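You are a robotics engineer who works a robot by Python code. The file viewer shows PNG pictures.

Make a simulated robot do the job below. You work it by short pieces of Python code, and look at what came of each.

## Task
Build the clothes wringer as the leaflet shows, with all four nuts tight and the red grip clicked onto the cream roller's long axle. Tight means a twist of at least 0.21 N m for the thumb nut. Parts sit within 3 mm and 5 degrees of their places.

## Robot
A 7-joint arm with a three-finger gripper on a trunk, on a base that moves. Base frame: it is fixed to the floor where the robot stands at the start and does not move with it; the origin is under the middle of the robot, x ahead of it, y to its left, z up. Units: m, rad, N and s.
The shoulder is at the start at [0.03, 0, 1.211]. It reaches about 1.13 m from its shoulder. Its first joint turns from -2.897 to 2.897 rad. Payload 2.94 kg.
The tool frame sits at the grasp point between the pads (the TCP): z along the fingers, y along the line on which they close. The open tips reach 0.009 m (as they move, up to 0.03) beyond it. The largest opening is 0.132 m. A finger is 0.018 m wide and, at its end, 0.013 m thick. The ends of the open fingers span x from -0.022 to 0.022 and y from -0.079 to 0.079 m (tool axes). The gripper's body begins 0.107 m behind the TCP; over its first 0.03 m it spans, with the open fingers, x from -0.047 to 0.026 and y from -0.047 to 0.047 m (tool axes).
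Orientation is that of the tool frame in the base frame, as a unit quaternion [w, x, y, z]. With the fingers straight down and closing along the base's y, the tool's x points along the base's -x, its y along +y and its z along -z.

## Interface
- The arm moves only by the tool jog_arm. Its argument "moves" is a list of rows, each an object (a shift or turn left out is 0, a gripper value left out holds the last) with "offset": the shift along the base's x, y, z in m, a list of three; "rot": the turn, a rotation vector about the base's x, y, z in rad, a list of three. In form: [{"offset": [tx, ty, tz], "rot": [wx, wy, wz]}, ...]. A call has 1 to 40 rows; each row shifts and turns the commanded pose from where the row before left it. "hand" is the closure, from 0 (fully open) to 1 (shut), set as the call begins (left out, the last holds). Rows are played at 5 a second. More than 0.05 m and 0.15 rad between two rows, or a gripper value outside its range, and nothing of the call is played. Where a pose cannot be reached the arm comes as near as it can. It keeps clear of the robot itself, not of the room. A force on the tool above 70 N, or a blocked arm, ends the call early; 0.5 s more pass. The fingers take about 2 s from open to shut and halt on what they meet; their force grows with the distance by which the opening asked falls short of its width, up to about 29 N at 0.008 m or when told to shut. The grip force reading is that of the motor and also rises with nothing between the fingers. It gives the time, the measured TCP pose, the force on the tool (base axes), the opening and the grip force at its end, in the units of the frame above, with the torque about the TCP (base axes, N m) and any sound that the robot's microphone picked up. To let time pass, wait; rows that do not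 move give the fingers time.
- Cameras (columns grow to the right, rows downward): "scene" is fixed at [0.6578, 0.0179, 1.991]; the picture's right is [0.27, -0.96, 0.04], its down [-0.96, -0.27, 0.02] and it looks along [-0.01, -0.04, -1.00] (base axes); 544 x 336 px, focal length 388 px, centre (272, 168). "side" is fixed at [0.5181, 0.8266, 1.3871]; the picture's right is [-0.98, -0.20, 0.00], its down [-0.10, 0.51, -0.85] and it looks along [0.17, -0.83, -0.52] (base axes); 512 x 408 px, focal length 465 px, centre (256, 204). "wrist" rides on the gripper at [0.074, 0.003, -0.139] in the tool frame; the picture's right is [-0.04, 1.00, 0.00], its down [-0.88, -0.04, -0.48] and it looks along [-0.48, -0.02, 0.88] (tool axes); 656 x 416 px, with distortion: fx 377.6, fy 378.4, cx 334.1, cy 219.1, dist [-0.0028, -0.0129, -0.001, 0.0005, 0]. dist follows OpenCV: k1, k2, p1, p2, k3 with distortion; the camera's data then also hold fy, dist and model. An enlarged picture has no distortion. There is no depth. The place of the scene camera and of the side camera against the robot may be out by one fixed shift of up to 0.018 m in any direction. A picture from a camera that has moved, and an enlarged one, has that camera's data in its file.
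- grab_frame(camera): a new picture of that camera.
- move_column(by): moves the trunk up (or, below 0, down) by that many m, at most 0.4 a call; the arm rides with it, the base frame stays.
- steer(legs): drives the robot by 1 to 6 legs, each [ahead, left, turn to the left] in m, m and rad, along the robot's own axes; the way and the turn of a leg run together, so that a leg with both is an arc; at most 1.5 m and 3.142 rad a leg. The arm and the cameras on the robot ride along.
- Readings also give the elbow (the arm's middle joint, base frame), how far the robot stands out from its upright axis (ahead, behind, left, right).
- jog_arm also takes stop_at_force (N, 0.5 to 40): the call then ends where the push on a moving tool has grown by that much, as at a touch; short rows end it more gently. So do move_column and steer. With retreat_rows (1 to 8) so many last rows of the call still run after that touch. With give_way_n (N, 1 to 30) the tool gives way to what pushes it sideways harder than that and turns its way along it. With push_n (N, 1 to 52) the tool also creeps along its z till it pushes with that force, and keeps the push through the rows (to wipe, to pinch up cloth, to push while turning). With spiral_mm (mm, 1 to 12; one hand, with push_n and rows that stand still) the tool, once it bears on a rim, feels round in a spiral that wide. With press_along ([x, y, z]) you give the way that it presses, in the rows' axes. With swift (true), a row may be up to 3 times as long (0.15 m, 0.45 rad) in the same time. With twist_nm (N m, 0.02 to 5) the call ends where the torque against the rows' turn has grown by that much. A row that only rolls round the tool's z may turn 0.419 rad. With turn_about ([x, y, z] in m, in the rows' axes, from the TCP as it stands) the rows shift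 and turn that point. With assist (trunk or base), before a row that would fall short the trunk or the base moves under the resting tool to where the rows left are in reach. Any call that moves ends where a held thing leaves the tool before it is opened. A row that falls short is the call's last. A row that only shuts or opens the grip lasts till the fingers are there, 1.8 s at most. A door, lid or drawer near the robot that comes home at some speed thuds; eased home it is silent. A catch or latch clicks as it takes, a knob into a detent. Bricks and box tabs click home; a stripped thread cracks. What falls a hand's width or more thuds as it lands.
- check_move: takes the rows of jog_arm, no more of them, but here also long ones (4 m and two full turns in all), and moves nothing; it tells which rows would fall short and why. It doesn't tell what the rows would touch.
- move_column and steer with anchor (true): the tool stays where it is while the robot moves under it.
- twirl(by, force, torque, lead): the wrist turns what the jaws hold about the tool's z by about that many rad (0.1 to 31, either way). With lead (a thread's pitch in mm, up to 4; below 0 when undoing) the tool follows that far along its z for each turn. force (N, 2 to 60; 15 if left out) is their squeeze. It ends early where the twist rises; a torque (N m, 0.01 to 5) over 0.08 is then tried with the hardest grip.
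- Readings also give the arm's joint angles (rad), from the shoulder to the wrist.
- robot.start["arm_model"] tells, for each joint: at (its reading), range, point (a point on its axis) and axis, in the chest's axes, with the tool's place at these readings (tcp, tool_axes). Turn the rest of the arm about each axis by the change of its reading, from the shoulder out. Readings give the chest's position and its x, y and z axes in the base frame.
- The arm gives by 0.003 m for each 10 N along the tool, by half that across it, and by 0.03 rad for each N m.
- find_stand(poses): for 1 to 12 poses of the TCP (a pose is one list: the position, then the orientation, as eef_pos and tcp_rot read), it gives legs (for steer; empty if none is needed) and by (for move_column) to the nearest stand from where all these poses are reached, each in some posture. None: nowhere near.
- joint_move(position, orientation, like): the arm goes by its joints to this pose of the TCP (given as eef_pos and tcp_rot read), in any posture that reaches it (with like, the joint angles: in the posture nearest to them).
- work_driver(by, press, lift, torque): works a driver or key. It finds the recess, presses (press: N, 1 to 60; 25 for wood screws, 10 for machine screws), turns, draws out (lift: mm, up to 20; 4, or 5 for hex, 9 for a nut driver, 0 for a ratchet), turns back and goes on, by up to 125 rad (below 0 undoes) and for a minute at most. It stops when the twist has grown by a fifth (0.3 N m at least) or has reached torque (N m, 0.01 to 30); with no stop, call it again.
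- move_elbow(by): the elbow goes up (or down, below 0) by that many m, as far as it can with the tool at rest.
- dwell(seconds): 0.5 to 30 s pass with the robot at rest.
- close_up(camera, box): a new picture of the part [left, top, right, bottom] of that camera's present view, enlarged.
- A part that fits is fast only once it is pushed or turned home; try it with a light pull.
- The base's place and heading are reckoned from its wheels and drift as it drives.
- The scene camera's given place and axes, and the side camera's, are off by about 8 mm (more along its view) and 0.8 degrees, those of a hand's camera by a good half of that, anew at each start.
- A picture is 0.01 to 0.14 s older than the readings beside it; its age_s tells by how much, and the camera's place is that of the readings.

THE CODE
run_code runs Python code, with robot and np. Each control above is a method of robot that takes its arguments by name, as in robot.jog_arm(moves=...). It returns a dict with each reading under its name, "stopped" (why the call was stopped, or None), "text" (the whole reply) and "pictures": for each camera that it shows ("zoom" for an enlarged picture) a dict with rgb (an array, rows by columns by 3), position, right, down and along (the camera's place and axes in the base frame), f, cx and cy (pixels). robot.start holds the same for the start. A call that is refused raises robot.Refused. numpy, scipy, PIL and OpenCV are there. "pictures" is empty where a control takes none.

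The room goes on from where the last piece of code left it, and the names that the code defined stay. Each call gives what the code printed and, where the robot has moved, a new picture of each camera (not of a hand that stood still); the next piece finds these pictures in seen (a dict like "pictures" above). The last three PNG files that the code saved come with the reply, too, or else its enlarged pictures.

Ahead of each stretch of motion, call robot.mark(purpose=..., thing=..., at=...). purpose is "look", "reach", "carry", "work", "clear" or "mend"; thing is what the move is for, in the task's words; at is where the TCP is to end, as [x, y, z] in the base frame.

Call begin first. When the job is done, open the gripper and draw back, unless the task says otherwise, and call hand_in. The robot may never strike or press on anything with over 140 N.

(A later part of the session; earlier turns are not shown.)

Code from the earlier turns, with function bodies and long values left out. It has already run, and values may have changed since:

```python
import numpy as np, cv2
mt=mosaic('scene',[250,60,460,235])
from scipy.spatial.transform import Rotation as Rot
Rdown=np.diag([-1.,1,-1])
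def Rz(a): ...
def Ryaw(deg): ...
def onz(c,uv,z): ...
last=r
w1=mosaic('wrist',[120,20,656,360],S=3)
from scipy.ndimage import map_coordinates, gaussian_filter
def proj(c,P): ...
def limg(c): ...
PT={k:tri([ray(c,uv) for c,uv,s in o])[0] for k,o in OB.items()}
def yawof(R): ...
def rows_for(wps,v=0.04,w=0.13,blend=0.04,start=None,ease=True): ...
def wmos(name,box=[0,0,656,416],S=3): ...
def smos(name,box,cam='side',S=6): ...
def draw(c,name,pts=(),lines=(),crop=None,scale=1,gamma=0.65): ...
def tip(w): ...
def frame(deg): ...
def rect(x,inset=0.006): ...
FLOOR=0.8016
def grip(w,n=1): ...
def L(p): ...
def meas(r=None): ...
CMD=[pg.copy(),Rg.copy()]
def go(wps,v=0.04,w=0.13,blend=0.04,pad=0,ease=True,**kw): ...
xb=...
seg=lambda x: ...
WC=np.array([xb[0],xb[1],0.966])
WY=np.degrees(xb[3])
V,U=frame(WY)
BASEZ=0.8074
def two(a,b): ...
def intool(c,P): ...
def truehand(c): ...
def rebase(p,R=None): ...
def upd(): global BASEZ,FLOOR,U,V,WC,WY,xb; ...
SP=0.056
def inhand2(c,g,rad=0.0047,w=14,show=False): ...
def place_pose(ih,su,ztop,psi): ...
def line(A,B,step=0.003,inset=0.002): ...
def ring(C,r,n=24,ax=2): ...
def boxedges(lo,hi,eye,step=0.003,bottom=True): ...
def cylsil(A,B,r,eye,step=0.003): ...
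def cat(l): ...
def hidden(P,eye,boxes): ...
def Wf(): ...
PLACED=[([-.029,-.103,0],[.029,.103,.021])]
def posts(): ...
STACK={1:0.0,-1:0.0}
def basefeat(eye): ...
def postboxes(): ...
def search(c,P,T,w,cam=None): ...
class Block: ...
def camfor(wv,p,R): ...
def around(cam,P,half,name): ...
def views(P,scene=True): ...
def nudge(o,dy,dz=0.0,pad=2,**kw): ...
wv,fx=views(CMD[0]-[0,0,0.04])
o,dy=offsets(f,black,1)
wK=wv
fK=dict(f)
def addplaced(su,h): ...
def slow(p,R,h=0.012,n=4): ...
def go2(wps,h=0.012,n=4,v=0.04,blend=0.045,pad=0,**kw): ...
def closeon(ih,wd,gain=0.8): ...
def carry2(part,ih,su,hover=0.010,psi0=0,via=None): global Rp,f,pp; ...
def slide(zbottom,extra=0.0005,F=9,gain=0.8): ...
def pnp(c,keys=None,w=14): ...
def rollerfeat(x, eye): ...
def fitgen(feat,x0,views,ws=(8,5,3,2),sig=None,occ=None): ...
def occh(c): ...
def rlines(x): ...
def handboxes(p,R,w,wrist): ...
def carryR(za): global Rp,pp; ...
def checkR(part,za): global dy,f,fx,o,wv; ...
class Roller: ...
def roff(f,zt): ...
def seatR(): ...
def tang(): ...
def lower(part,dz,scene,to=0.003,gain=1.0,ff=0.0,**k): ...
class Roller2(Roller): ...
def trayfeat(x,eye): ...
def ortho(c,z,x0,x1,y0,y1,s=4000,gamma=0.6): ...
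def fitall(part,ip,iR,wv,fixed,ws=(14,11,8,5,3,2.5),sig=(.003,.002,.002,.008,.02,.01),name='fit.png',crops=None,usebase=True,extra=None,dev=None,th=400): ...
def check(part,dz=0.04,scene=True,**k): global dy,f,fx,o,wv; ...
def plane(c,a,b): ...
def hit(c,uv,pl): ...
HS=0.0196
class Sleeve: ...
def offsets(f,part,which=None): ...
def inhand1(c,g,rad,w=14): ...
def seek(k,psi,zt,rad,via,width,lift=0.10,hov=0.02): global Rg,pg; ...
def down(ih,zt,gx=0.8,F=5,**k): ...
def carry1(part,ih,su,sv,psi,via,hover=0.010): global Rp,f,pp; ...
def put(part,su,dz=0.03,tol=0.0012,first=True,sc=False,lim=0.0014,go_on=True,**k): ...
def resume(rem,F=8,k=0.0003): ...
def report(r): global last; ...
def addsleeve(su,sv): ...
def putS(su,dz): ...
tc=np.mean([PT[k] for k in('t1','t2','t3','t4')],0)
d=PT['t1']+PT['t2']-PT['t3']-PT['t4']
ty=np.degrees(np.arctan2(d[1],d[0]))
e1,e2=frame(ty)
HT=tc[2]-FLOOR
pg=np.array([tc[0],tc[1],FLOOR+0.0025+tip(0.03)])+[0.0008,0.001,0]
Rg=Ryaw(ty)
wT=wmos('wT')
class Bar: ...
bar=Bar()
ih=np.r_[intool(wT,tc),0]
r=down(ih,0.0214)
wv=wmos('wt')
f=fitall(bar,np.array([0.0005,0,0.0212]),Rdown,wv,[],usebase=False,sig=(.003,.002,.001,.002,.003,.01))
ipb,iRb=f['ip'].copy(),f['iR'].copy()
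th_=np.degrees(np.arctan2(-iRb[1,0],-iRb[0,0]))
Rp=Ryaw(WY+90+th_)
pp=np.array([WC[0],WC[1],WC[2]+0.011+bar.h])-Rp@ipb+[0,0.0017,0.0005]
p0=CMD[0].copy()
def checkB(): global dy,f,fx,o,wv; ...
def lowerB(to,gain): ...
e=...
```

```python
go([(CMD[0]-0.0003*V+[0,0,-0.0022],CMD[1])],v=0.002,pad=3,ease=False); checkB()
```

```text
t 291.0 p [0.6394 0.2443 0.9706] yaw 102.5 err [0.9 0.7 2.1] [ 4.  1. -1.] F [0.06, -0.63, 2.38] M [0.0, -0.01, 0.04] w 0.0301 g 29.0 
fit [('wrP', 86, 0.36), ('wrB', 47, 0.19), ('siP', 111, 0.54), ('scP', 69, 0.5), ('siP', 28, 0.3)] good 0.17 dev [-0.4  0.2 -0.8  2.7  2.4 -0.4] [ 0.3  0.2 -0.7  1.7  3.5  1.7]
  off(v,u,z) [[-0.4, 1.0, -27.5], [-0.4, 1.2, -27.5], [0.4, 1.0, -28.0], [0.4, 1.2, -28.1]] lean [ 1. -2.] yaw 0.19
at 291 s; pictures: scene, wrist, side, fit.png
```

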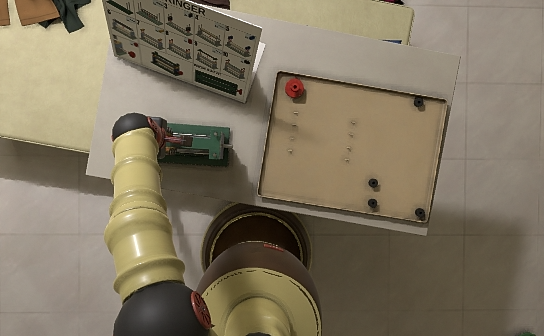

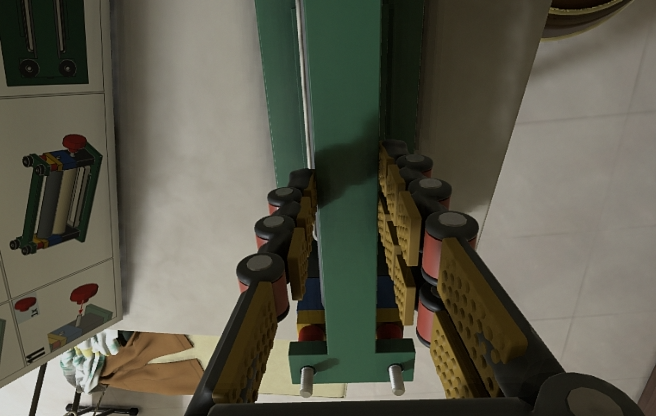

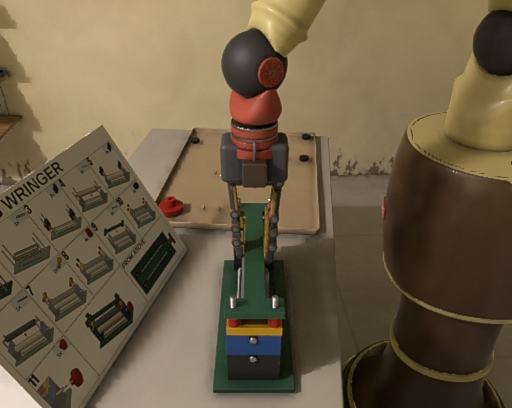

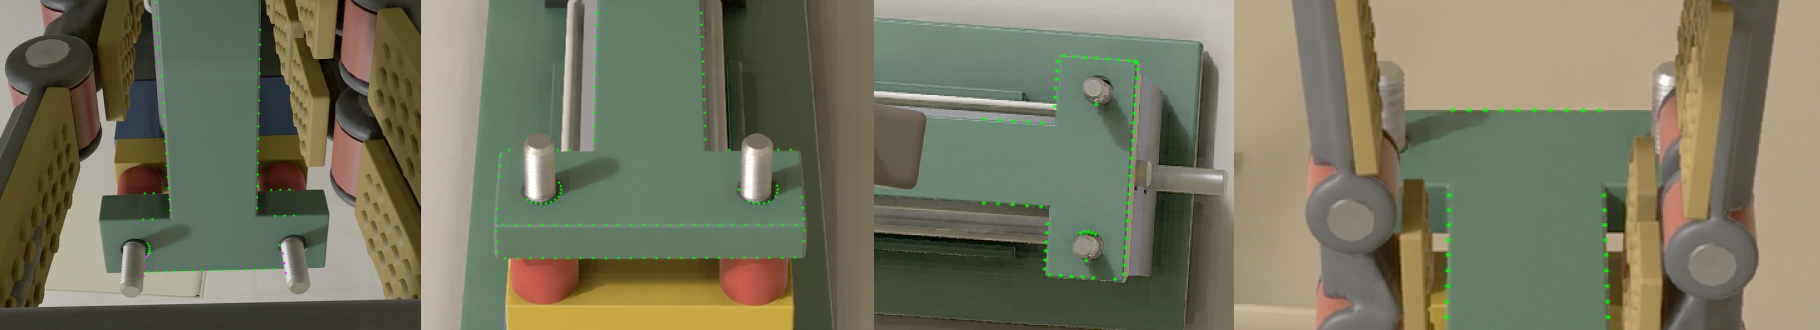

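```python
cw=camfor(wK,fK['p'],fK['R']); p,R=Wf(); q=p+R@np.array([-SP/2-0.004,0.125+0.0007,0]); zs=np.arange(0.946,0.967,0.00005)
uv=proj(cw,np.c_[np.full(len(zs),q[0]),np.full(len(zs),q[1]),zs]); g=wK['rgb'].astype(float).mean(2)
pr=np.mean([map_coordinates(g,[uv[:,1],uv[:,0]+d],order=1) for d in range(-6,7)],0); pr=pr-gaussian_filter(pr,25)
from scipy.signal import find_peaks
k,_=find_peaks(-gaussian_filter(pr,2),distance=12,prominence=1.5); print(np.diff(zs[k])*1000)
def nutyaw(c,P):
    th=np.radians(np.arange(0,360,2.)); rs=np.arange(0.012,0.015,0.00005); Lm=limg(c).sum(2); out=[]
    for t in th:
        uv=proj(c,P+np.outer(rs,[np.cos(t),np.sin(t),0])); out.append(rs[np.abs(np.gradient(map_coordinates(Lm,[uv[:,1],uv[:,0]],order=1))).argmax()])
    out=np.array(out); m=np.median(out); z=(np.clip(out-m,-.0004,.0004)*np.exp(12j*th)).mean()
    return (np.degrees(np.angle(z))/12+15)%30,round(abs(z)*2000,2),round(m*2000,1)
for k in('n1','n2','n3','n4'): print(k,nutyaw(w1,PT[k]),nutyaw(mt,PT[k]))
PLACED+= [([-.04,.109,.129],[.04,.138,.143]),([-.04,-.138,.129],[.04,-.109,.143]),([-.016,-.11,.129],[.016,.11,.143])]
STACK={1:0.142,-1:0.142}
```

```text
[1.25 1.25 1.25 1.2  1.1  1.2  1.2  1.2  1.25 1.25 1.3  1.2 ]
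n1 (np.float64(1.9663054082896938), np.float64(0.14), np.float64(26.8)) (np.float64(2.788566707247666), np.float64(0.11), np.float64(26.7))
n2 (np.float64(2.545452174075045), np.float64(0.08), np.float64(27.1)) (np.float64(3.7722879582194455), np.float64(0.09), np.float64(26.3))
n3 (np.float64(8.606671983543844), np.float64(0.14), np.float64(27.3)) (np.float64(7.740521395528805), np.float64(0.12), np.float64(26.7))
n4 (np.float64(6.255967256173635), np.float64(0.09), np.float64(27.3)) (np.float64(4.060483383044035), np.float64(0.14), np.float64(27.3))
at 291 s; pictures: none, as the robot has not moved
```

```python
HN=0.0138
class Nut:
    round=True
    def __init__(s): s.h=HN; s.r=0.0135; s.boxes=[([-.0135,-.0135,-s.h],[.0135,.0135,.001])]
    def feat(s,eye):
        P,T=ring([0,0,-0.0100],s.r,60); k=(P[:,:2]@eye[:2])/s.r/np.linalg.norm(eye[:2])>0.25
        P2,T2=ring([0,0,-0.0003],s.r,60); k2=(P2[:,:2]@eye[:2])/s.r/np.linalg.norm(eye[:2])<-0.1
        return cat([(P2[k2],T2[k2]),ring([0,0,0],0.0041,24),(P[k],T[k])])
    def holes(s): return np.array([[0,0,-s.h]])
nut=Nut()
robot.mark(purpose='clear',thing='top bar',at=L(CMD[0]+[0,0,0.055]))
grip(0.040); CMD[0]=CMD[0]+[0.001,0,0]
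thing='thumb nut'; ih=seek('n1',92,0.0215,0.0135,[0.66,0.03],None,hov=0.016)
assert np.abs(ih[:2]).max()<0.004
r=down(ih,0.0215); assert not r['stopped']
grip(0.018)
zi=meas()[0][2]-PT['n1'][2]; print(zi)
ih=inhand1(wmos('wt',[230,60,450,340]),[0,0,zi],0.0135)
assert np.abs(ih[:2]).max()<0.003
KN=dict(crops=[800,200,1300,750],sig=(.001,.001,.001,.01,.02,1e-4))
carry1(nut,ih,1,1,WY+90,[0.66,0.0]); check(nut,0.028,False,**KN)
```

```text
t 292.6 p [0.6396 0.2445 0.971 ] yaw 102.4 err [1.2 0.9 2.5] [ 2.  3. -3.] F [-0.18, 0.28, -0.69] M [0.0, 0.01, -0.02] w 0.0396 g 0.1 
t 298.5 p [ 0.688  -0.361   0.8533] yaw 92.0 err [-1.4  0.6 -0.3] [-1.  3.  0.] F [-0.3, -0.3, 0.5] M [0.04, 0.01, 0.0] w 0.0396 g 0.1 
in hand [ 2.5 -0.8 36.8] d 27.3 e 0.43
t 299.8 p [ 0.6896 -0.3619  0.8379] yaw 92.0 err [-0.6  1.6 -0.3] [-1.  3.  1.] F [0.2, 0.3, 0.1] M [0.01, -0.01, 0.01] w 0.0396 g 0.0 
t 300.8 p [ 0.6896 -0.3618  0.8385] yaw 92.0 err [-0.6  1.7  0.2] [ 4. -5. -0.] F [0.25, -0.3, 0.29] M [0.03, 0.01, -0.01] w 0.0269 g 23.7 
0.022358323387563606
in hand [ 0.4 -0.  22.4] d 26.7 e 0.44
t 307.3 p [0.6396 0.3732 1.012 ] yaw 101.7 err [-0.3  0.5 -1.6] [ 7.  0. -7.] F [-0.2, -0.7, -0.7] M [0.02, 0.0, 0.01] w 0.026 g 27.7 
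fit [('wrP', 63, 0.73), ('wrB', 44, 0.22), ('siP', 64, 0.48)] good 0.79 dev [ 0.3 -1.8 -0.1  0.   0.8  0. ] [-0.9  0.6  0.  -2.  -4.5 -0. ]
  off(v,u,z) [[-0.7, 2.0, 9.3]] lean [  1. -11.] yaw 0.00
at 307 s; pictures: scene, wrist, side, sheet.png, fit.png
```

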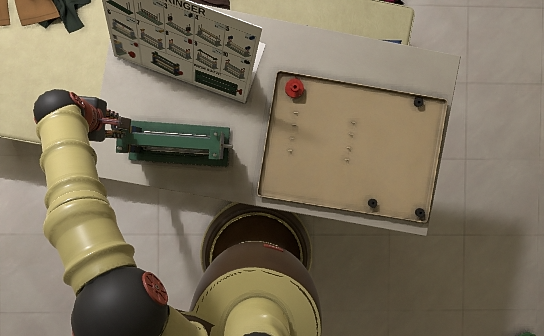

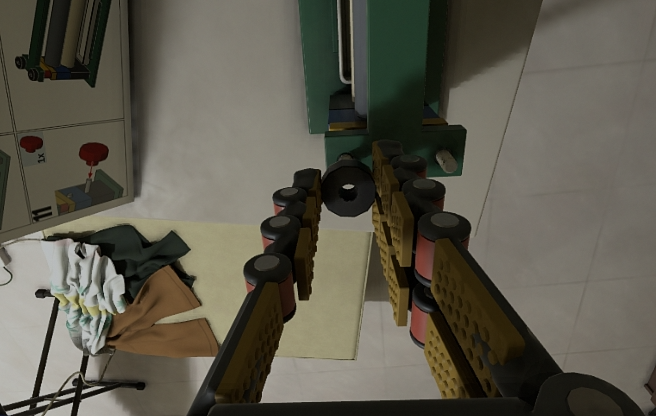

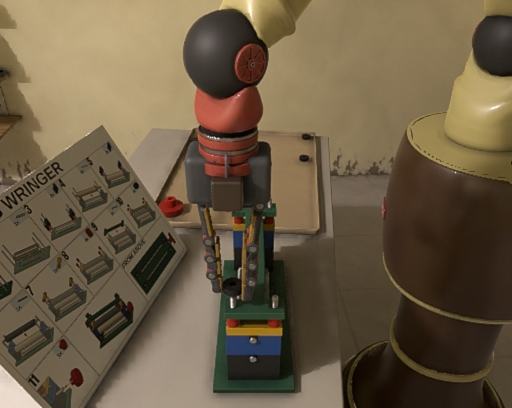

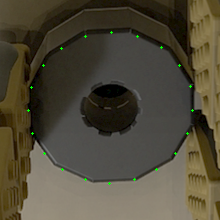

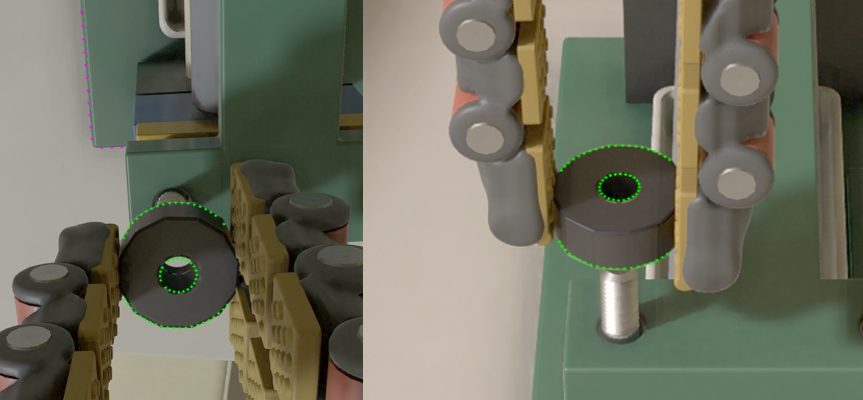

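```python
def setnut(su):
    e=put(nut,su,dz=0.028,first=False,tol=0.0009,lim=0.0011,go_on=False,**KN)
    if e is None: return False
    m=o.mean(0); c=CMD[0]-0.4*(m[0]*V+m[1]*U)
    r=go([(c+[0,0,-0.001],CMD[1]),(c+[0,0,-m[2]-0.005],CMD[1])],v=0.0015,blend=0.0005,ease=False,stop_at_force=4,pad=1)
    check(nut,0.028,False,**KN); return True
setnut(1)
```

```text
t 308.2 p [0.6407 0.3726 1.0077] yaw 101.8 err [-0.3  1.4 -0.6] [ 7.  2. -7.] F [-0.3, 0.5, 0.0] M [0.0, 0.04, -0.03] w 0.026 g 27.7 
fit [('wrP', 65, 0.54), ('wrB', 44, 0.22), ('siP', 63, 0.48)] good 0.80 dev [-0.6 -2.1 -0.6 -0.1  0.7  0.1] [-1.1  0.6  0.3 -1.9  1.6  0. ]
  off(v,u,z) [[-0.9, 1.2, 4.2]] lean [ 3. -5.] yaw 0.00
t 309.1 p [0.6414 0.3709 1.0062] yaw 101.7 err [-0.4  0.4  0.1] [ 6.  1. -8.] F [0.1, -0.2, -0.1] M [-0.01, -0.01, -0.02] w 0.026 g 28.3 
fit [('wrP', 66, 0.51), ('wrB', 44, 0.22), ('siP', 63, 0.31)] good 0.80 dev [-0.1 -1.7 -0.4 -0.4  1.1  0.3] [-1.1  0.6  0.3 -1.2  1.  -0. ]
  off(v,u,z) [[0.1, -0.5, 2.9]] lean [ 2. -5.] yaw 0.00
t 310.8 p [0.6413 0.3714 0.9957] yaw 101.7 err [-0.5  0.7 -2.5] [ 5.  1. -7.] F [0.3, 0.5, 0.2] M [0.02, 0.01, -0.02] w 0.026 g 27.5 
fit [('wrP', 62, 0.67), ('wrB', 44, 0.23), ('siP', 63, 0.46)] good 0.73 dev [-0.1 -1.8  0.2 -0.7  1.1  0.4] [-0.7  0.6 -0.2 -1.   1.   0. ]
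  off(v,u,z) [[-0.0, -0.3, -6.4]] lean [ 2. -4.] yaw 0.00
at 311 s; pictures: scene, wrist, side, fit.png
```

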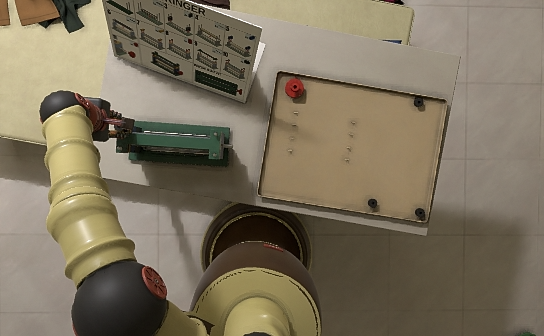

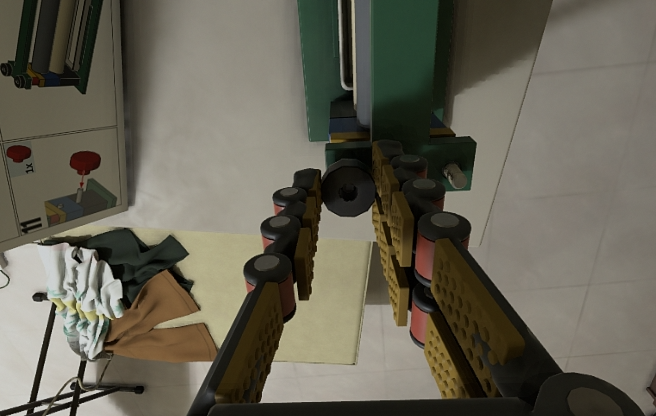

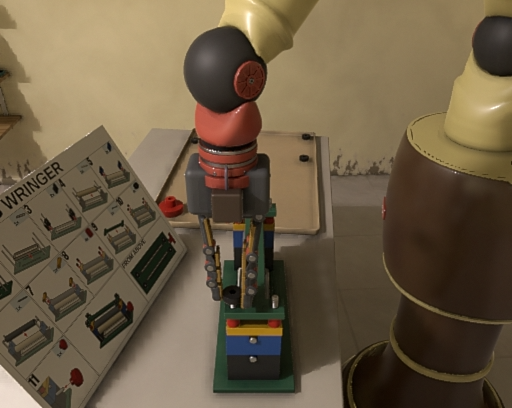

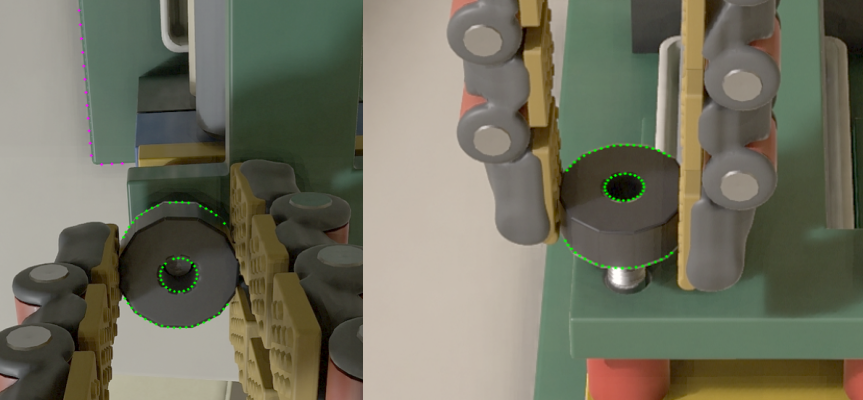

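```python
r=go([(CMD[0]+[0,0,-0.006],CMD[1])],v=0.001,ease=False,stop_at_force=4,pad=1)
check(nut,0.028,False,**KN); print(last['text'])
```

```text
t 312.9 p [0.6413 0.3717 0.9922] yaw 101.7 err [-0.5  1.  -0. ] [ 8.  3. -7.] F [-1.6, 1.5, 0.3] M [0.06, 0.04, 0.01] w 0.026 g 27.4 STOP stopped in row 8: the force on the tool changed by as much as was aske
fit [('wrP', 65, 0.73), ('wrB', 43, 0.26), ('siP', 63, 0.5)] good 0.77 dev [-0.1 -1.4 -1.3 -1.6  1.   0.6] [-1.1  0.7 -0.   1.8 24.6 -0. ]
  off(v,u,z) [[0.1, 0.4, -11.6]] lean [ 0. 18.] yaw 0.00
clock: 312.9
eef_pos: [0.6412, 0.372, 0.9917]
tcp_rot: [-0.002, 0.776, -0.631, -0.004]
contact_force: [-1.6, 1.5, 0.3]
moment: [0.06, 0.04, 0.01]
grip_width: 0.026
grasp_force: 27.4
joint angles: [-0.895, 0.415, 0.511, 1.396, 0.01, 0.808, -0.892]
elbow: [0.4307, 0.1072, 1.5146]
joints allow a turn about the tool's z of: [3.84, -2.094]
trunk travel left (down, up): [-0.275, 0.265]
robot x, y, heading: [0.2144, -0.1222, -0.007]
stands out: [0.489, 0.295, 0.56, 0.27]
chest position: [0.2194, -0.1144, 1.21]
chest axes: [[1.0, -0.0064, -0.0032], [0.0064, 1.0, -0.005], [0.0033, 0.005, 1.0]]
stopped in row 8: the force on the tool changed by as much as was asked; the commanded pose now lies on the row's line, as far along as the tool got
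at 313 s; pictures: scene, wrist, side, fit.png
```

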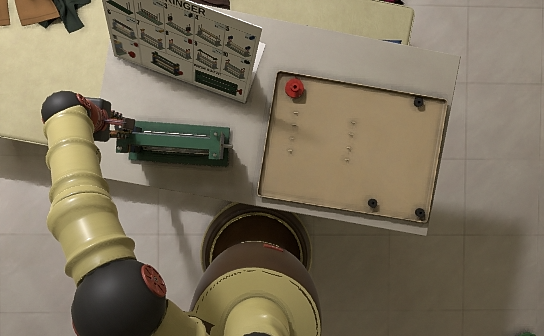

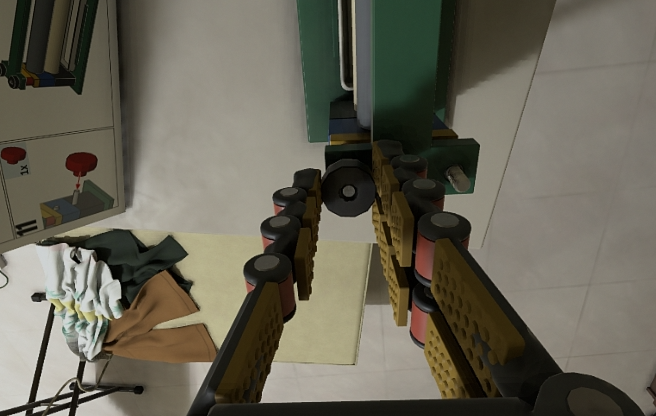

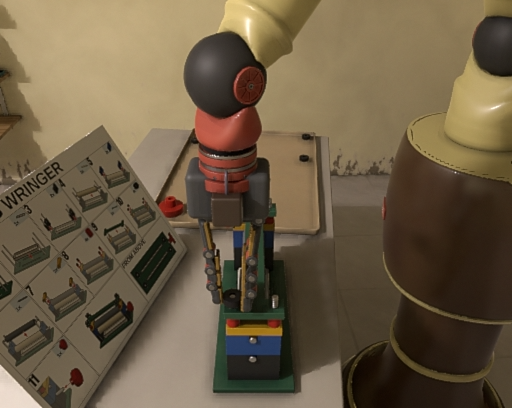

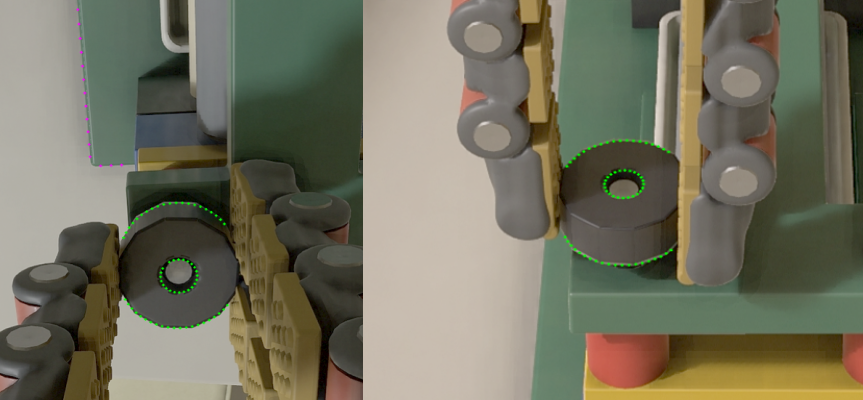

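```python
robot.mark(purpose='work',thing='thumb nut',at=L(CMD[0]-[0,0,0.0046]))
r=robot.twirl(by=31,lead=1.25,torque=0.3,force=15); print(r['text']); last=r
sd=around('side',WC+0.125*U-[0,0,0.012],(36,22),'sd'); draw(sd,'a.png',scale=1.6)
```

```text
clock: 371.5
eef_pos: [0.6386, 0.3717, 0.9885]
tcp_rot: [0.002, 0.759, 0.651, 0.006]
contact_force: [0.2, -0.3, -0.9]
mean force: [0.47, 0.3, -0.1]
moment: [-0.02, -0.01, 0.04]
grip_width: 0.0393
grasp_force: 0.0
joint angles: [-0.904, 0.41, 0.525, 1.396, -0.007, 0.794, 2.628]
elbow: [0.4271, 0.1092, 1.5147]
trunk travel left (down, up): [-0.275, 0.265]
robot x, y, heading: [0.2144, -0.1222, -0.007]
stands out: [0.483, 0.295, 0.591, 0.27]
chest position: [0.2198, -0.1147, 1.21]
chest axes: [[1.0, -0.0063, -0.0035], [0.0063, 1.0, -0.0047], [0.0036, 0.0047, 1.0]]
fingers rolled: 19.199
strokes: 7
at 372 s; pictures: scene, wrist, side, a.png
```

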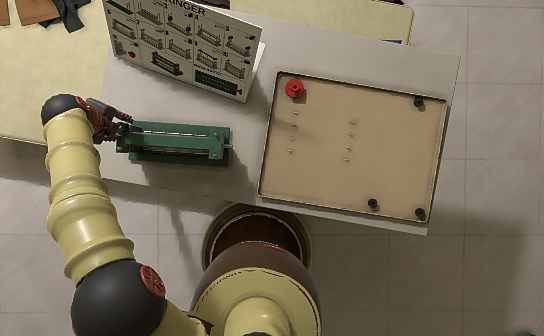

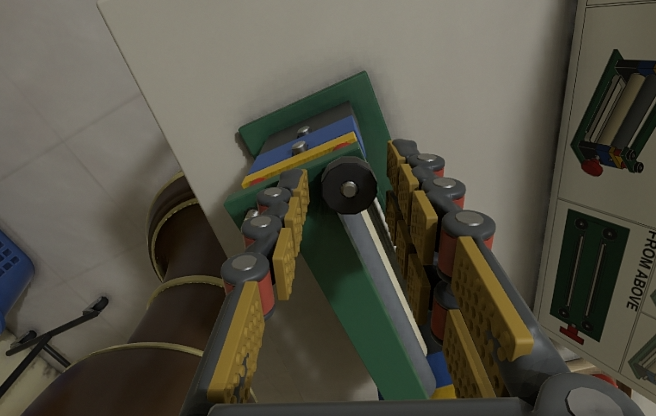

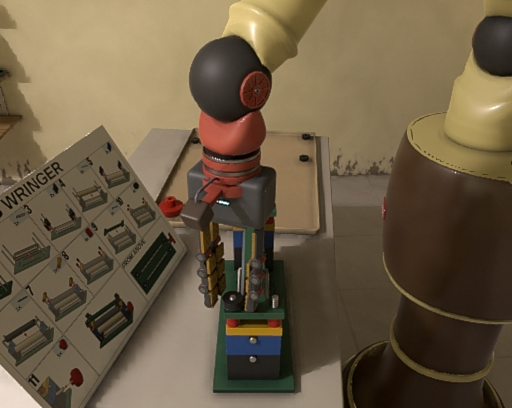

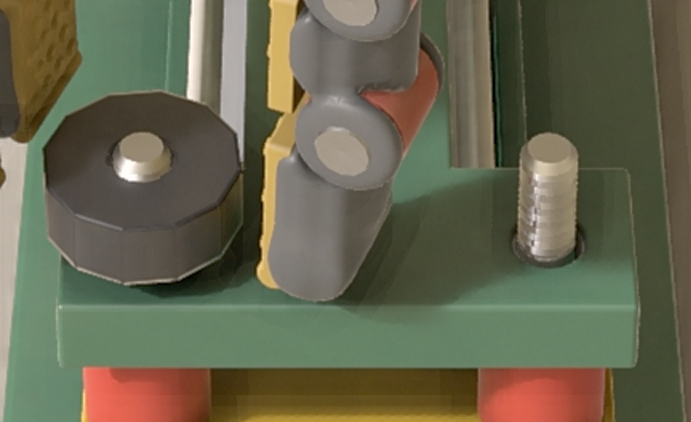

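```python
print(r['stopped'])
def tw(by=31,torque=0.3,force=15):
    global last
    r=robot.twirl(by=by,lead=1.25,torque=torque,force=force); last=r
    print('t',r['clock'],'p',r['eef_pos'],'j7',r['joint angles'][6],'w',r['grip_width'],'stopped:',r['stopped'],[l for l in r['text'].split('\n') if not any(l.startswith(k) for k in ['clock','eef_pos','tcp_rot','contact_force','moment','grip_width','grasp_force','joint angles','elbow','trunk travel','robot x','stands out','chest','joints allow','mean force'])]); return r
r=tw(12)
sd=around('side',WC+0.125*U-[0,0,0.012],(36,22),'sd'); draw(sd,'a.png',scale=1.6)
```

```text
None
t 412.4 p [0.6398, 0.3725, 0.9872] j7 -0.209 w 0.0399 stopped: the twist at the wrist rose to the torque asked for ['fingers rolled: 6.318', 'strokes: 5', 'stopped: the twist at the wrist rose to the torque asked for']
at 412 s; pictures: scene, wrist, side, a.png
```

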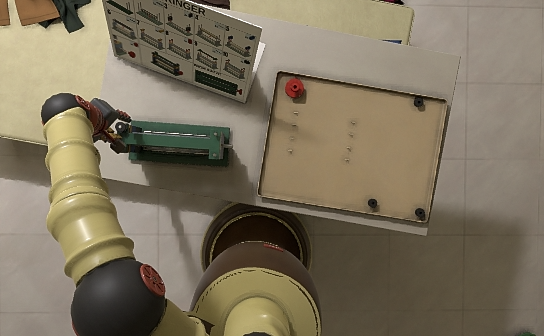

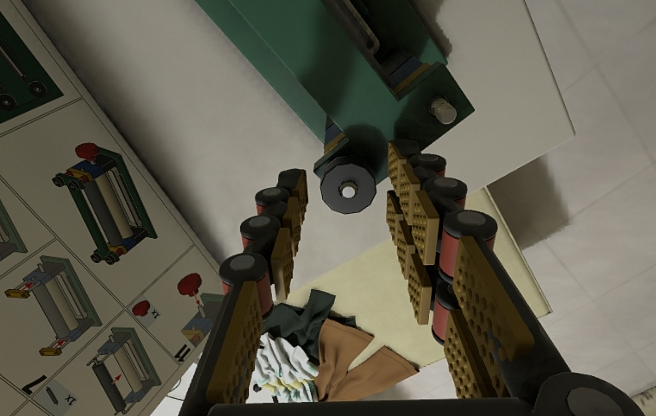

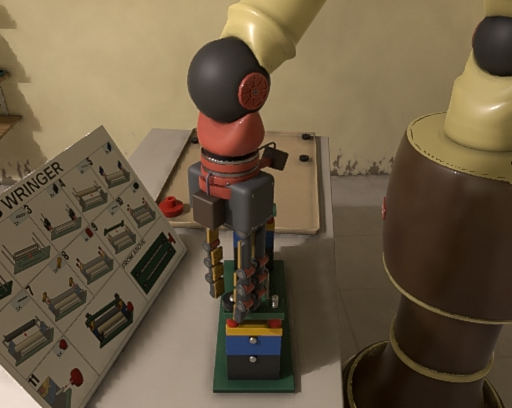

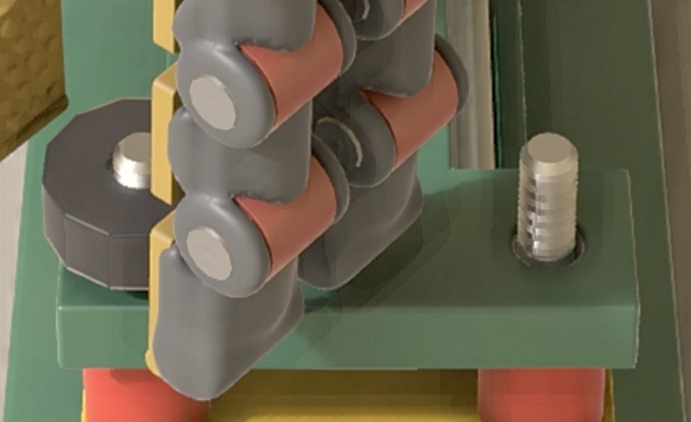

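```python
def aftertw(su,sv):
    p,R=meas(); CMD[0]=p; CMD[1]=Ryaw(yawof(R)); print('yaw',yawof(R),Rot.from_matrix(R@CMD[1].T).as_rotvec()*1000)
    q=np.array([sv*SP/2,su*xb[7]/2,0.142]); PLACED.append((q+[-.014,-.014,0],q+[.014,.014,.0145]))
def setnut(su):
    e=put(nut,su,dz=0.028,first=False,tol=0.0009,lim=0.0011,go_on=False,**KN)
    if e is None: return False
    m=o.mean(0); c=CMD[0]-0.4*(m[0]*V+m[1]*U); z0=meas()[0][2]
    rows=rows_for([(c+[0,0,-0.001],CMD[1]),(c+[0,0,-m[2]-0.007],CMD[1])],0.002,0.13,0.0005,start=tuple(CMD),ease=False)+[dict(offset=[0,0,-0.001])]*7+[dict(offset=[0,0,0])]
    r=robot.jog_arm(moves=rows,stop_at_force=5); CMD[0]=c+[0,0,-m[2]-0.014]; report(r); CMD[0][2]=meas()[0][2]
    check(nut,0.028,False,**KN); return o[0,2]<-0.009
aftertw(1,1)
robot.mark(purpose='clear',thing='thumb nut',at=L(CMD[0]+[0,0,0.04]))
ih=seek('n2',3,0.0215,0.0135,[0.65,0.02],None,hov=0.016)
assert np.abs(ih[:2]).max()<0.004
r=down(ih,0.021); assert not r['stopped']
grip(0.018)
zi=meas()[0][2]-PT['n2'][2]; print(zi)
ih=inhand1(wmos('wt',[230,60,450,340]),[0,0,zi],0.0135)
assert np.abs(ih[:2]).max()<0.003
BIAS={1:np.array([0.0,1.2,1.0])/1000,-1:np.array([0.0,1.0,1.0])/1000}
carry1(nut,ih,-1,-1,WY+90,[0.635,-0.02]); check(nut,0.028,False,**KN)
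ok=setnut(-1); print(ok)
```

```text
yaw 63.7497897248152 [  4.6614 -10.7408   0.0338]
t 418.7 p [ 0.6302 -0.3761  0.853 ] yaw 3.0 err [ 1.4  1.2 -0.6] [-4. -6. -0.] F [0.8, 0.5, 0.7] M [-0.01, 0.02, 0.02] w 0.0399 g 0.0 
in hand [ 2.5 -1.8 36.9] d 27.4 e 0.46
t 420.1 p [ 0.6286 -0.3785  0.8369] yaw 3.1 err [ 1.8  0.3 -0.7] [-4. -7.  1.] F [-1.4, 0.5, 0.2] M [0.0, -0.03, -0.02] w 0.0399 g 0.0 
t 421.6 p [ 0.6278 -0.3784  0.8379] yaw 3.0 err [1.  0.5 0.2] [-1. -4.  0.] F [0.1, 0.0, 0.37] M [0.0, 0.0, 0.03] w 0.026 g 28.0 
0.021777469533800664
in hand [-0.3  0.4 21.8] d 27.4 e 0.50
t 427.8 p [0.6399 0.1156 1.0124] yaw 102.2 err [ 1.3  0.3 -0.6] [11.  3.  0.] F [0.4, -0.4, -0.5] M [0.02, 0.0, 0.01] w 0.026 g 27.9 
fit [('wrP', 63, 0.55), ('wrB', 74, 0.25), ('siP', 64, 0.25)] good 0.82 dev [-0.3 -0.4 -0.5  1.   1.1  3.4] [ 0.1  0.1 -0.9  0.3  9.3 -0. ]
  off(v,u,z) [[1.1, 0.9, 10.8]] lean [ 1. -3.] yaw 0.00
t 429.0 p [0.6395 0.1146 1.0053] yaw 102.2 err [ 1.6  0.3 -0.9] [11.  2.  0.] F [0.1, -0.3, -0.6] M [0.0, 0.02, -0.01] w 0.026 g 28.0 
fit [('wrP', 65, 0.61), ('wrB', 73, 0.21), ('siP', 64, 0.24)] good 0.80 dev [ 0.1 -0.1 -0.9  1.   2.4  4.2] [ 0.2  0.2 -0.9  0.5  8.3 -0. ]
  off(v,u,z) [[0.8, 0.1, 3.2]] lean [ 2. -4.] yaw 0.00
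t 431.8 p [0.638  0.116  0.9911] yaw 102.1 err [0.3 1.8 2.1] [ 9. -1. -1.] F [2.7, 1.7, -1.4] M [0.01, -0.05, 0.02] w 0.026 g 28.7 STOP stopped in row 11: the force on the tool changed by as much as was ask
fit [('wrP', 66, 0.89), ('wrB', 73, 0.25), ('siP', 65, 0.27)] good 0.73 dev [ 0.  -0.8 -1.1 -0.  -0.1  5.7] [ 0.2 -0.2 -0.6 -2.1 17.6  0. ]
  off(v,u,z) [[-0.1, 0.9, -11.4]] lean [-1.  9.] yaw 0.00
True
at 432 s; pictures: scene, wrist, side, sheet.png, fit.png
```

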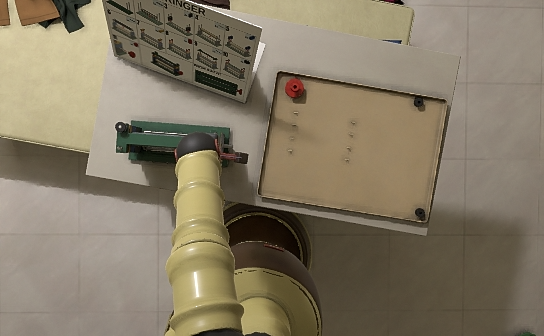

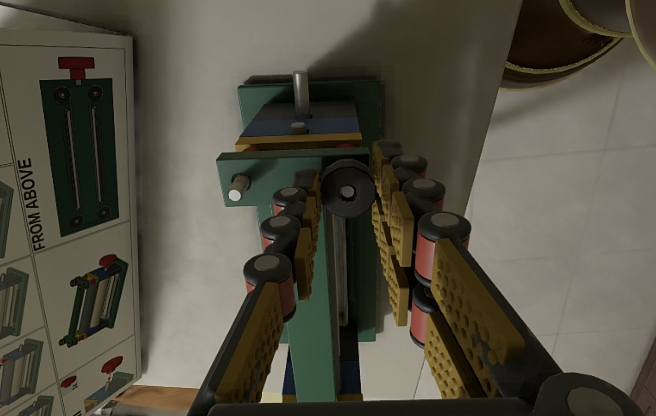

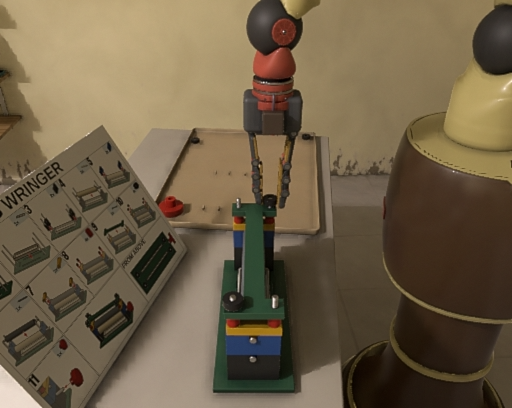

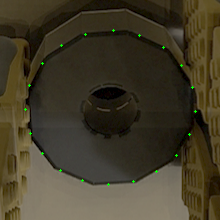

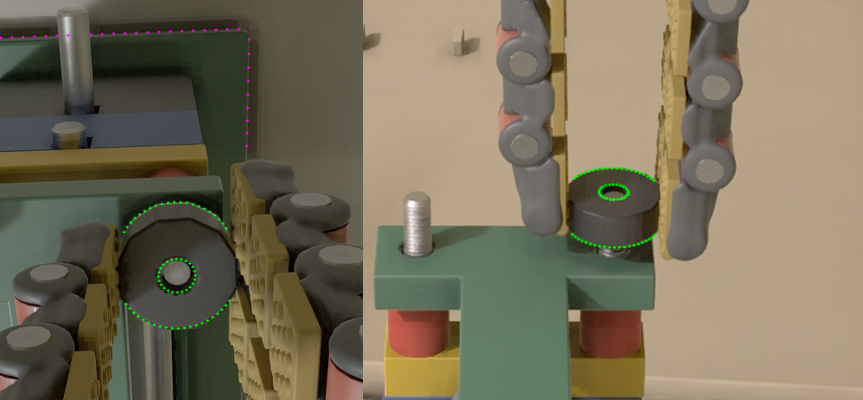

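```python
def platecheck():
    cb=smos('cb',[105,105,245,185],'scene'); sb=smos('sb',[200,250,310,400])
    def ft(x,eye):
        P,T=cat([line(A,B,.004,0.001) for A,B in rect(np.r_[x[0],x[1],xb[2],x[2],xb[4],xb[5]],0.004)]); return [(P,T)]
    occ=lambda c:handboxes(*meas(),last['grip_width'],False)+[(*Wf(),lo,hi) for lo,hi in PLACED]+postboxes()
    x=fitgen(ft,[xb[0],xb[1],xb[3]],[cb,sb],ws=(6,4,2),occ=occ); print('plate moved',((x-xb[[0,1,3]])*1000).round(1)); return x,cb,sb
x,cb,sb=platecheck()
robot.mark(purpose='work',thing='thumb nut',at=L(CMD[0]-[0,0,0.005]))
r=tw(31)
if not r['stopped']: r=tw(14)
x,cb,sb=platecheck()
sd=around('side',WC-0.125*U-[0,0,0.012],(30,18),'sd'); draw(sd,'a.png',scale=1.6)
```

```text
[('cb', 45, 0.49), ('sb', 179, 0.22)]
plate moved [-0.  -0.7 -2.5]
t 490.1 p [0.6383, 0.1159, 0.9867] j7 2.608 w 0.0393 stopped: None ['fingers rolled: 19.548', 'strokes: 7']
t 523.8 p [0.6369, 0.1178, 0.9844] j7 1.644 w 0.0401 stopped: the twist at the wrist rose to the torque asked for ['fingers rolled: 5.498', 'strokes: 4', 'stopped: the twist at the wrist rose to the torque asked for']
[('cb', 53, 0.51), ('sb', 174, 0.27)]
plate moved [-0.2  0.  -2.7]
at 524 s; pictures: scene, wrist, side, a.png
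```

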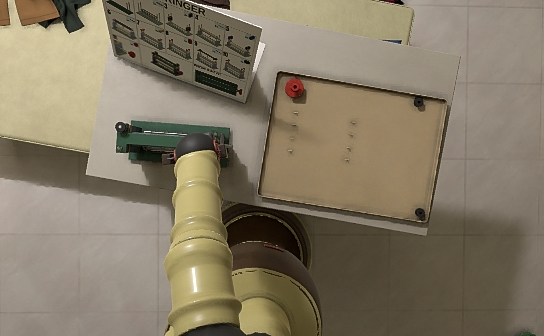

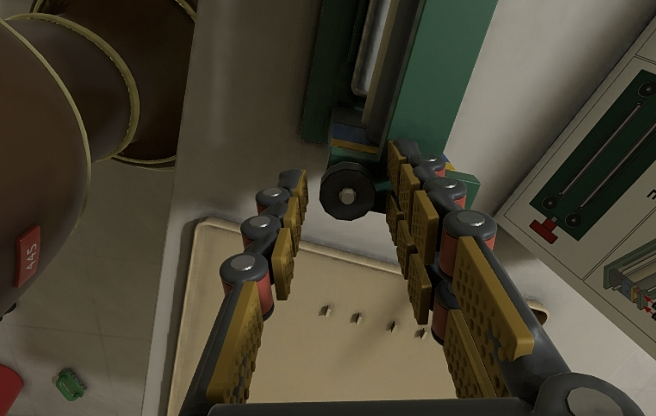

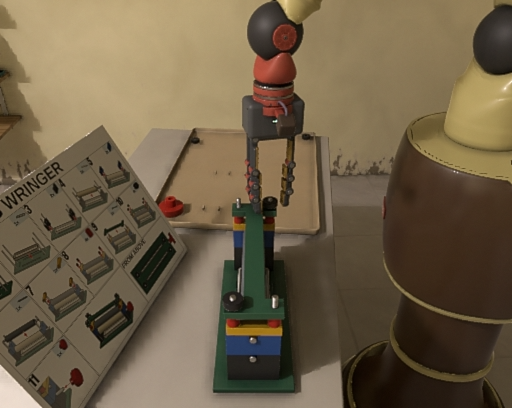

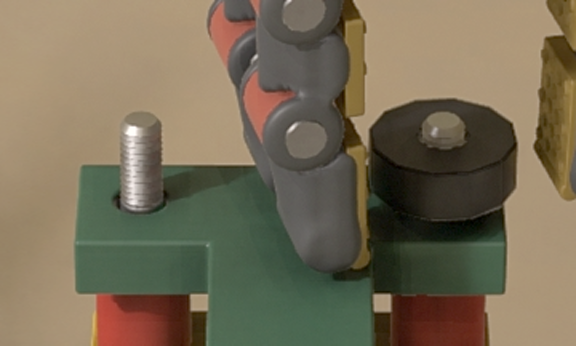

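```python
def setbase(x):
    global WC,WY,V,U
    xb[[0,1,3]]=x; WC=np.array([xb[0],xb[1],WC[2]]); WY=np.degrees(xb[3]); V,U=frame(WY)
setbase(x*[1,1,1]+[0,-0.0003,0])
aftertw(-1,-1)
robot.mark(purpose='clear',thing='thumb nut',at=L(CMD[0]+[0,0,0.04]))
go([(CMD[0]*[1,1,0]+[0,0,1.012],CMD[1])])
ih=seek('n3',24,0.0215,0.0135,[0.68,0.04],0.033,hov=0.016)
def fingers(c,dz,w,dx=0,dy=0):
    "outline of the finger ends at the height of the wall's top, if the hand goes down shifted by dx,dy"
    p,R=truehand(c); out=[]
    for x0,x1,y0,y1 in[(-.022,-.004,w/2,w/2+.013),(.004,.022,w/2,w/2+.013),(-.009,.009,-w/2,-w/2-.013)]:
        Q=np.array([p+R@[a+dx,b+dy,dz] for a,b in[(x0,y0),(x1,y0),(x1,y1),(x0,y1),(x0,y0)]]); out.append(list(Q))
    return out
wv=wmos('wt',[230,60,450,340]); draw(wv,'a.png',lines=fingers(wv,ih[2]+0.0005,0.033,ih[0],ih[1]),crop=[0,100,660,600])
```

```text
yaw -63.53094294648819 [ 6.846  -2.5527  0.0133]
t 525.4 p [0.6369 0.1187 1.0129] yaw -63.5 err [-0.4  1.4  0.9] [ 7. -5.  1.] F [0.0, -0.6, -0.4] M [0.0, 0.0, 0.02] w 0.0401 g 0.0 
t 530.9 p [ 0.9672 -0.4259  0.8533] yaw 24.2 err [-0.5  1.2 -0.3] [9. 6. 3.] F [0.2, -0.3, -0.1] M [0.04, 0.0, 0.01] w 0.033 g 0.0 
in hand [-0.  -2.4 37.7] d 27.3 e 0.38
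at 531 s; pictures: scene, wrist, side, sheet.png, a.png
```

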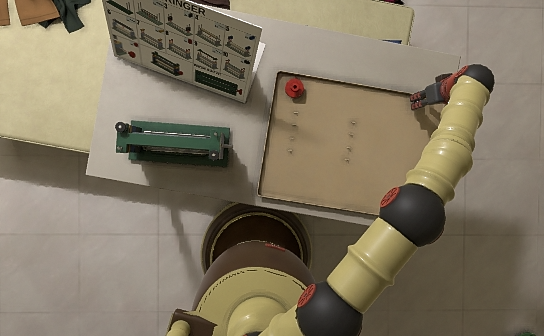

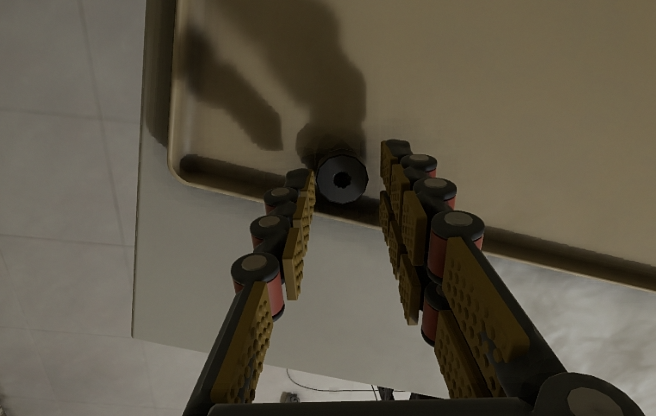

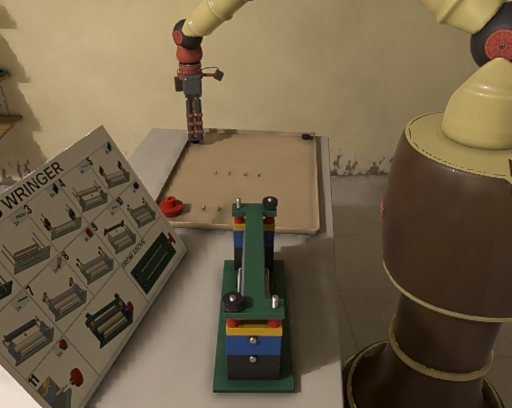

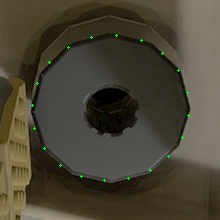

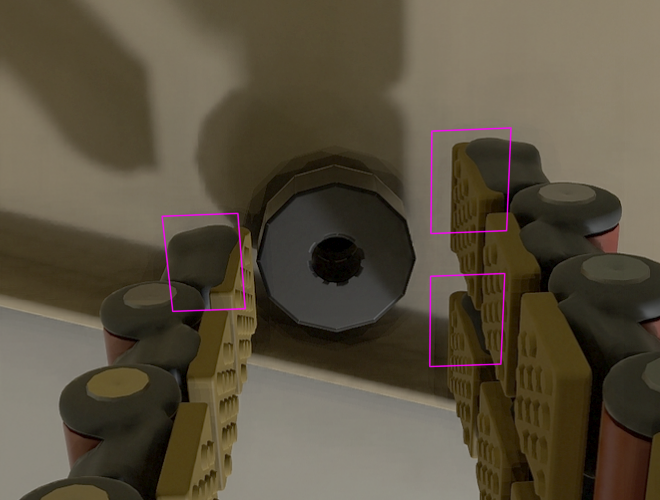

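```python
CMD[1]=Rot.from_rotvec([0.005,0.003,0.0]).as_matrix()@CMD[1]
r=down(ih,0.021,F=4); assert not r['stopped']
grip(0.018)
zi=meas()[0][2]-PT['n3'][2]; print(zi)
ih=inhand1(wmos('wt',[230,60,450,340]),[0,0,zi],0.0135)
assert np.abs(ih[:2]).max()<0.003
carry1(nut,ih,1,-1,WY+90,[0.68,0.02]); check(nut,0.028,False,**KN)
ok=setnut(1); print(ok)
if ok:
    robot.mark(purpose='work',thing='thumb nut',at=L(CMD[0]-[0,0,0.005]))
    r=tw(31)
    if not r['stopped']: r=tw(14)
    x,cb,sb=platecheck()
    sd=around('side',WC+0.125*U-[0,0,0.012],(36,22),'sd'); draw(sd,'a.png',scale=1.3)
```

```text
t 532.3 p [ 0.9687 -0.4295  0.8373] yaw 24.2 err [ 0.2 -0.6  0.4] [2. 5. 4.] F [-0.3, -0.8, -0.4] M [0.02, 0.04, 0.03] w 0.033 g 0.1 
t 533.7 p [ 0.9677 -0.4296  0.8368] yaw 24.2 err [-0.8 -0.7 -0.1] [6. 9. 3.] F [-0.02, -0.04, 0.08] M [0.01, 0.03, 0.01] w 0.0265 g 28.2 
0.020646266502125643
in hand [-0.1  0.9 20.7] d 27.3 e 0.44
t 540.9 p [0.5875 0.359  1.0127] yaw 101.9 err [ 0.9 -0.6  0.8] [-5.  6. -1.] F [-0.1, 0.3, 0.1] M [0.01, 0.05, 0.0] w 0.0265 g 28.3 
fit [('wrP', 68, 0.62), ('wrB', 41, 0.42), ('siP', 66, 0.53)] good 0.84 dev [-0.3 -0.4 -0.5 -0.6  1.9 -0.5] [-0.2 -0.1  0.1  1.3 -6.6 -0. ]
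  off(v,u,z) [[0.4, 0.2, 11.2]] lean [ 8. -3.] yaw 0.00
t 541.9 p [0.5872 0.3586 1.0036] yaw 102.0 err [ 0.7 -0.7 -1.1] [-6.  7. -1.] F [0.2, -1.1, -0.6] M [0.0, 0.01, 0.02] w 0.0265 g 28.7 
fit [('wrP', 68, 0.67), ('wrB', 41, 0.25), ('siP', 67, 0.51)] good 0.84 dev [ 0.2  0.6  0.8 -1.   2.5 -0.7] [ 0.  -0.  -0.3  3.1 -8.5 -0. ]
  off(v,u,z) [[0.6, 0.5, 3.7]] lean [ 8. -3.] yaw 0.00
t 544.7 p [0.5868 0.3604 0.9902] yaw 102.0 err [0.5 1.3 3.2] [-5.  8. -1.] F [-2.7, 1.3, -0.3] M [0.02, -0.02, 0.02] w 0.0265 g 28.2 STOP stopped in row 11: the force on the tool changed by as much as was ask
fit [('wrP', 66, 0.51), ('wrB', 37, 0.06), ('siP', 67, 0.5)] good 0.78 dev [-0.2  1.5  0.6 -1.2  3.1 -0.7] [ 0.1 -0.1 -0.6  2.3 11.5 -0. ]
  off(v,u,z) [[0.3, 3.0, -9.5]] lean [10. 15.] yaw 0.00
True
t 603.3 p [0.5853, 0.3604, 0.9871] j7 2.644 w 0.0394 stopped: None ['fingers rolled: 19.199', 'strokes: 7']
t 644.7 p [0.5858, 0.3603, 0.9866] j7 0.038 w 0.04 stopped: the twist at the wrist rose to the torque asked for ['fingers rolled: 6.318', 'strokes: 5', 'stopped: the twist at the wrist rose to the torque asked for']
[('cb', 176, 0.24), ('sb', 131, 0.28)]
plate moved [-0.  -0.1 -0.4]
at 645 s; pictures: scene, wrist, side, sheet.png, fit.png, a.png
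```

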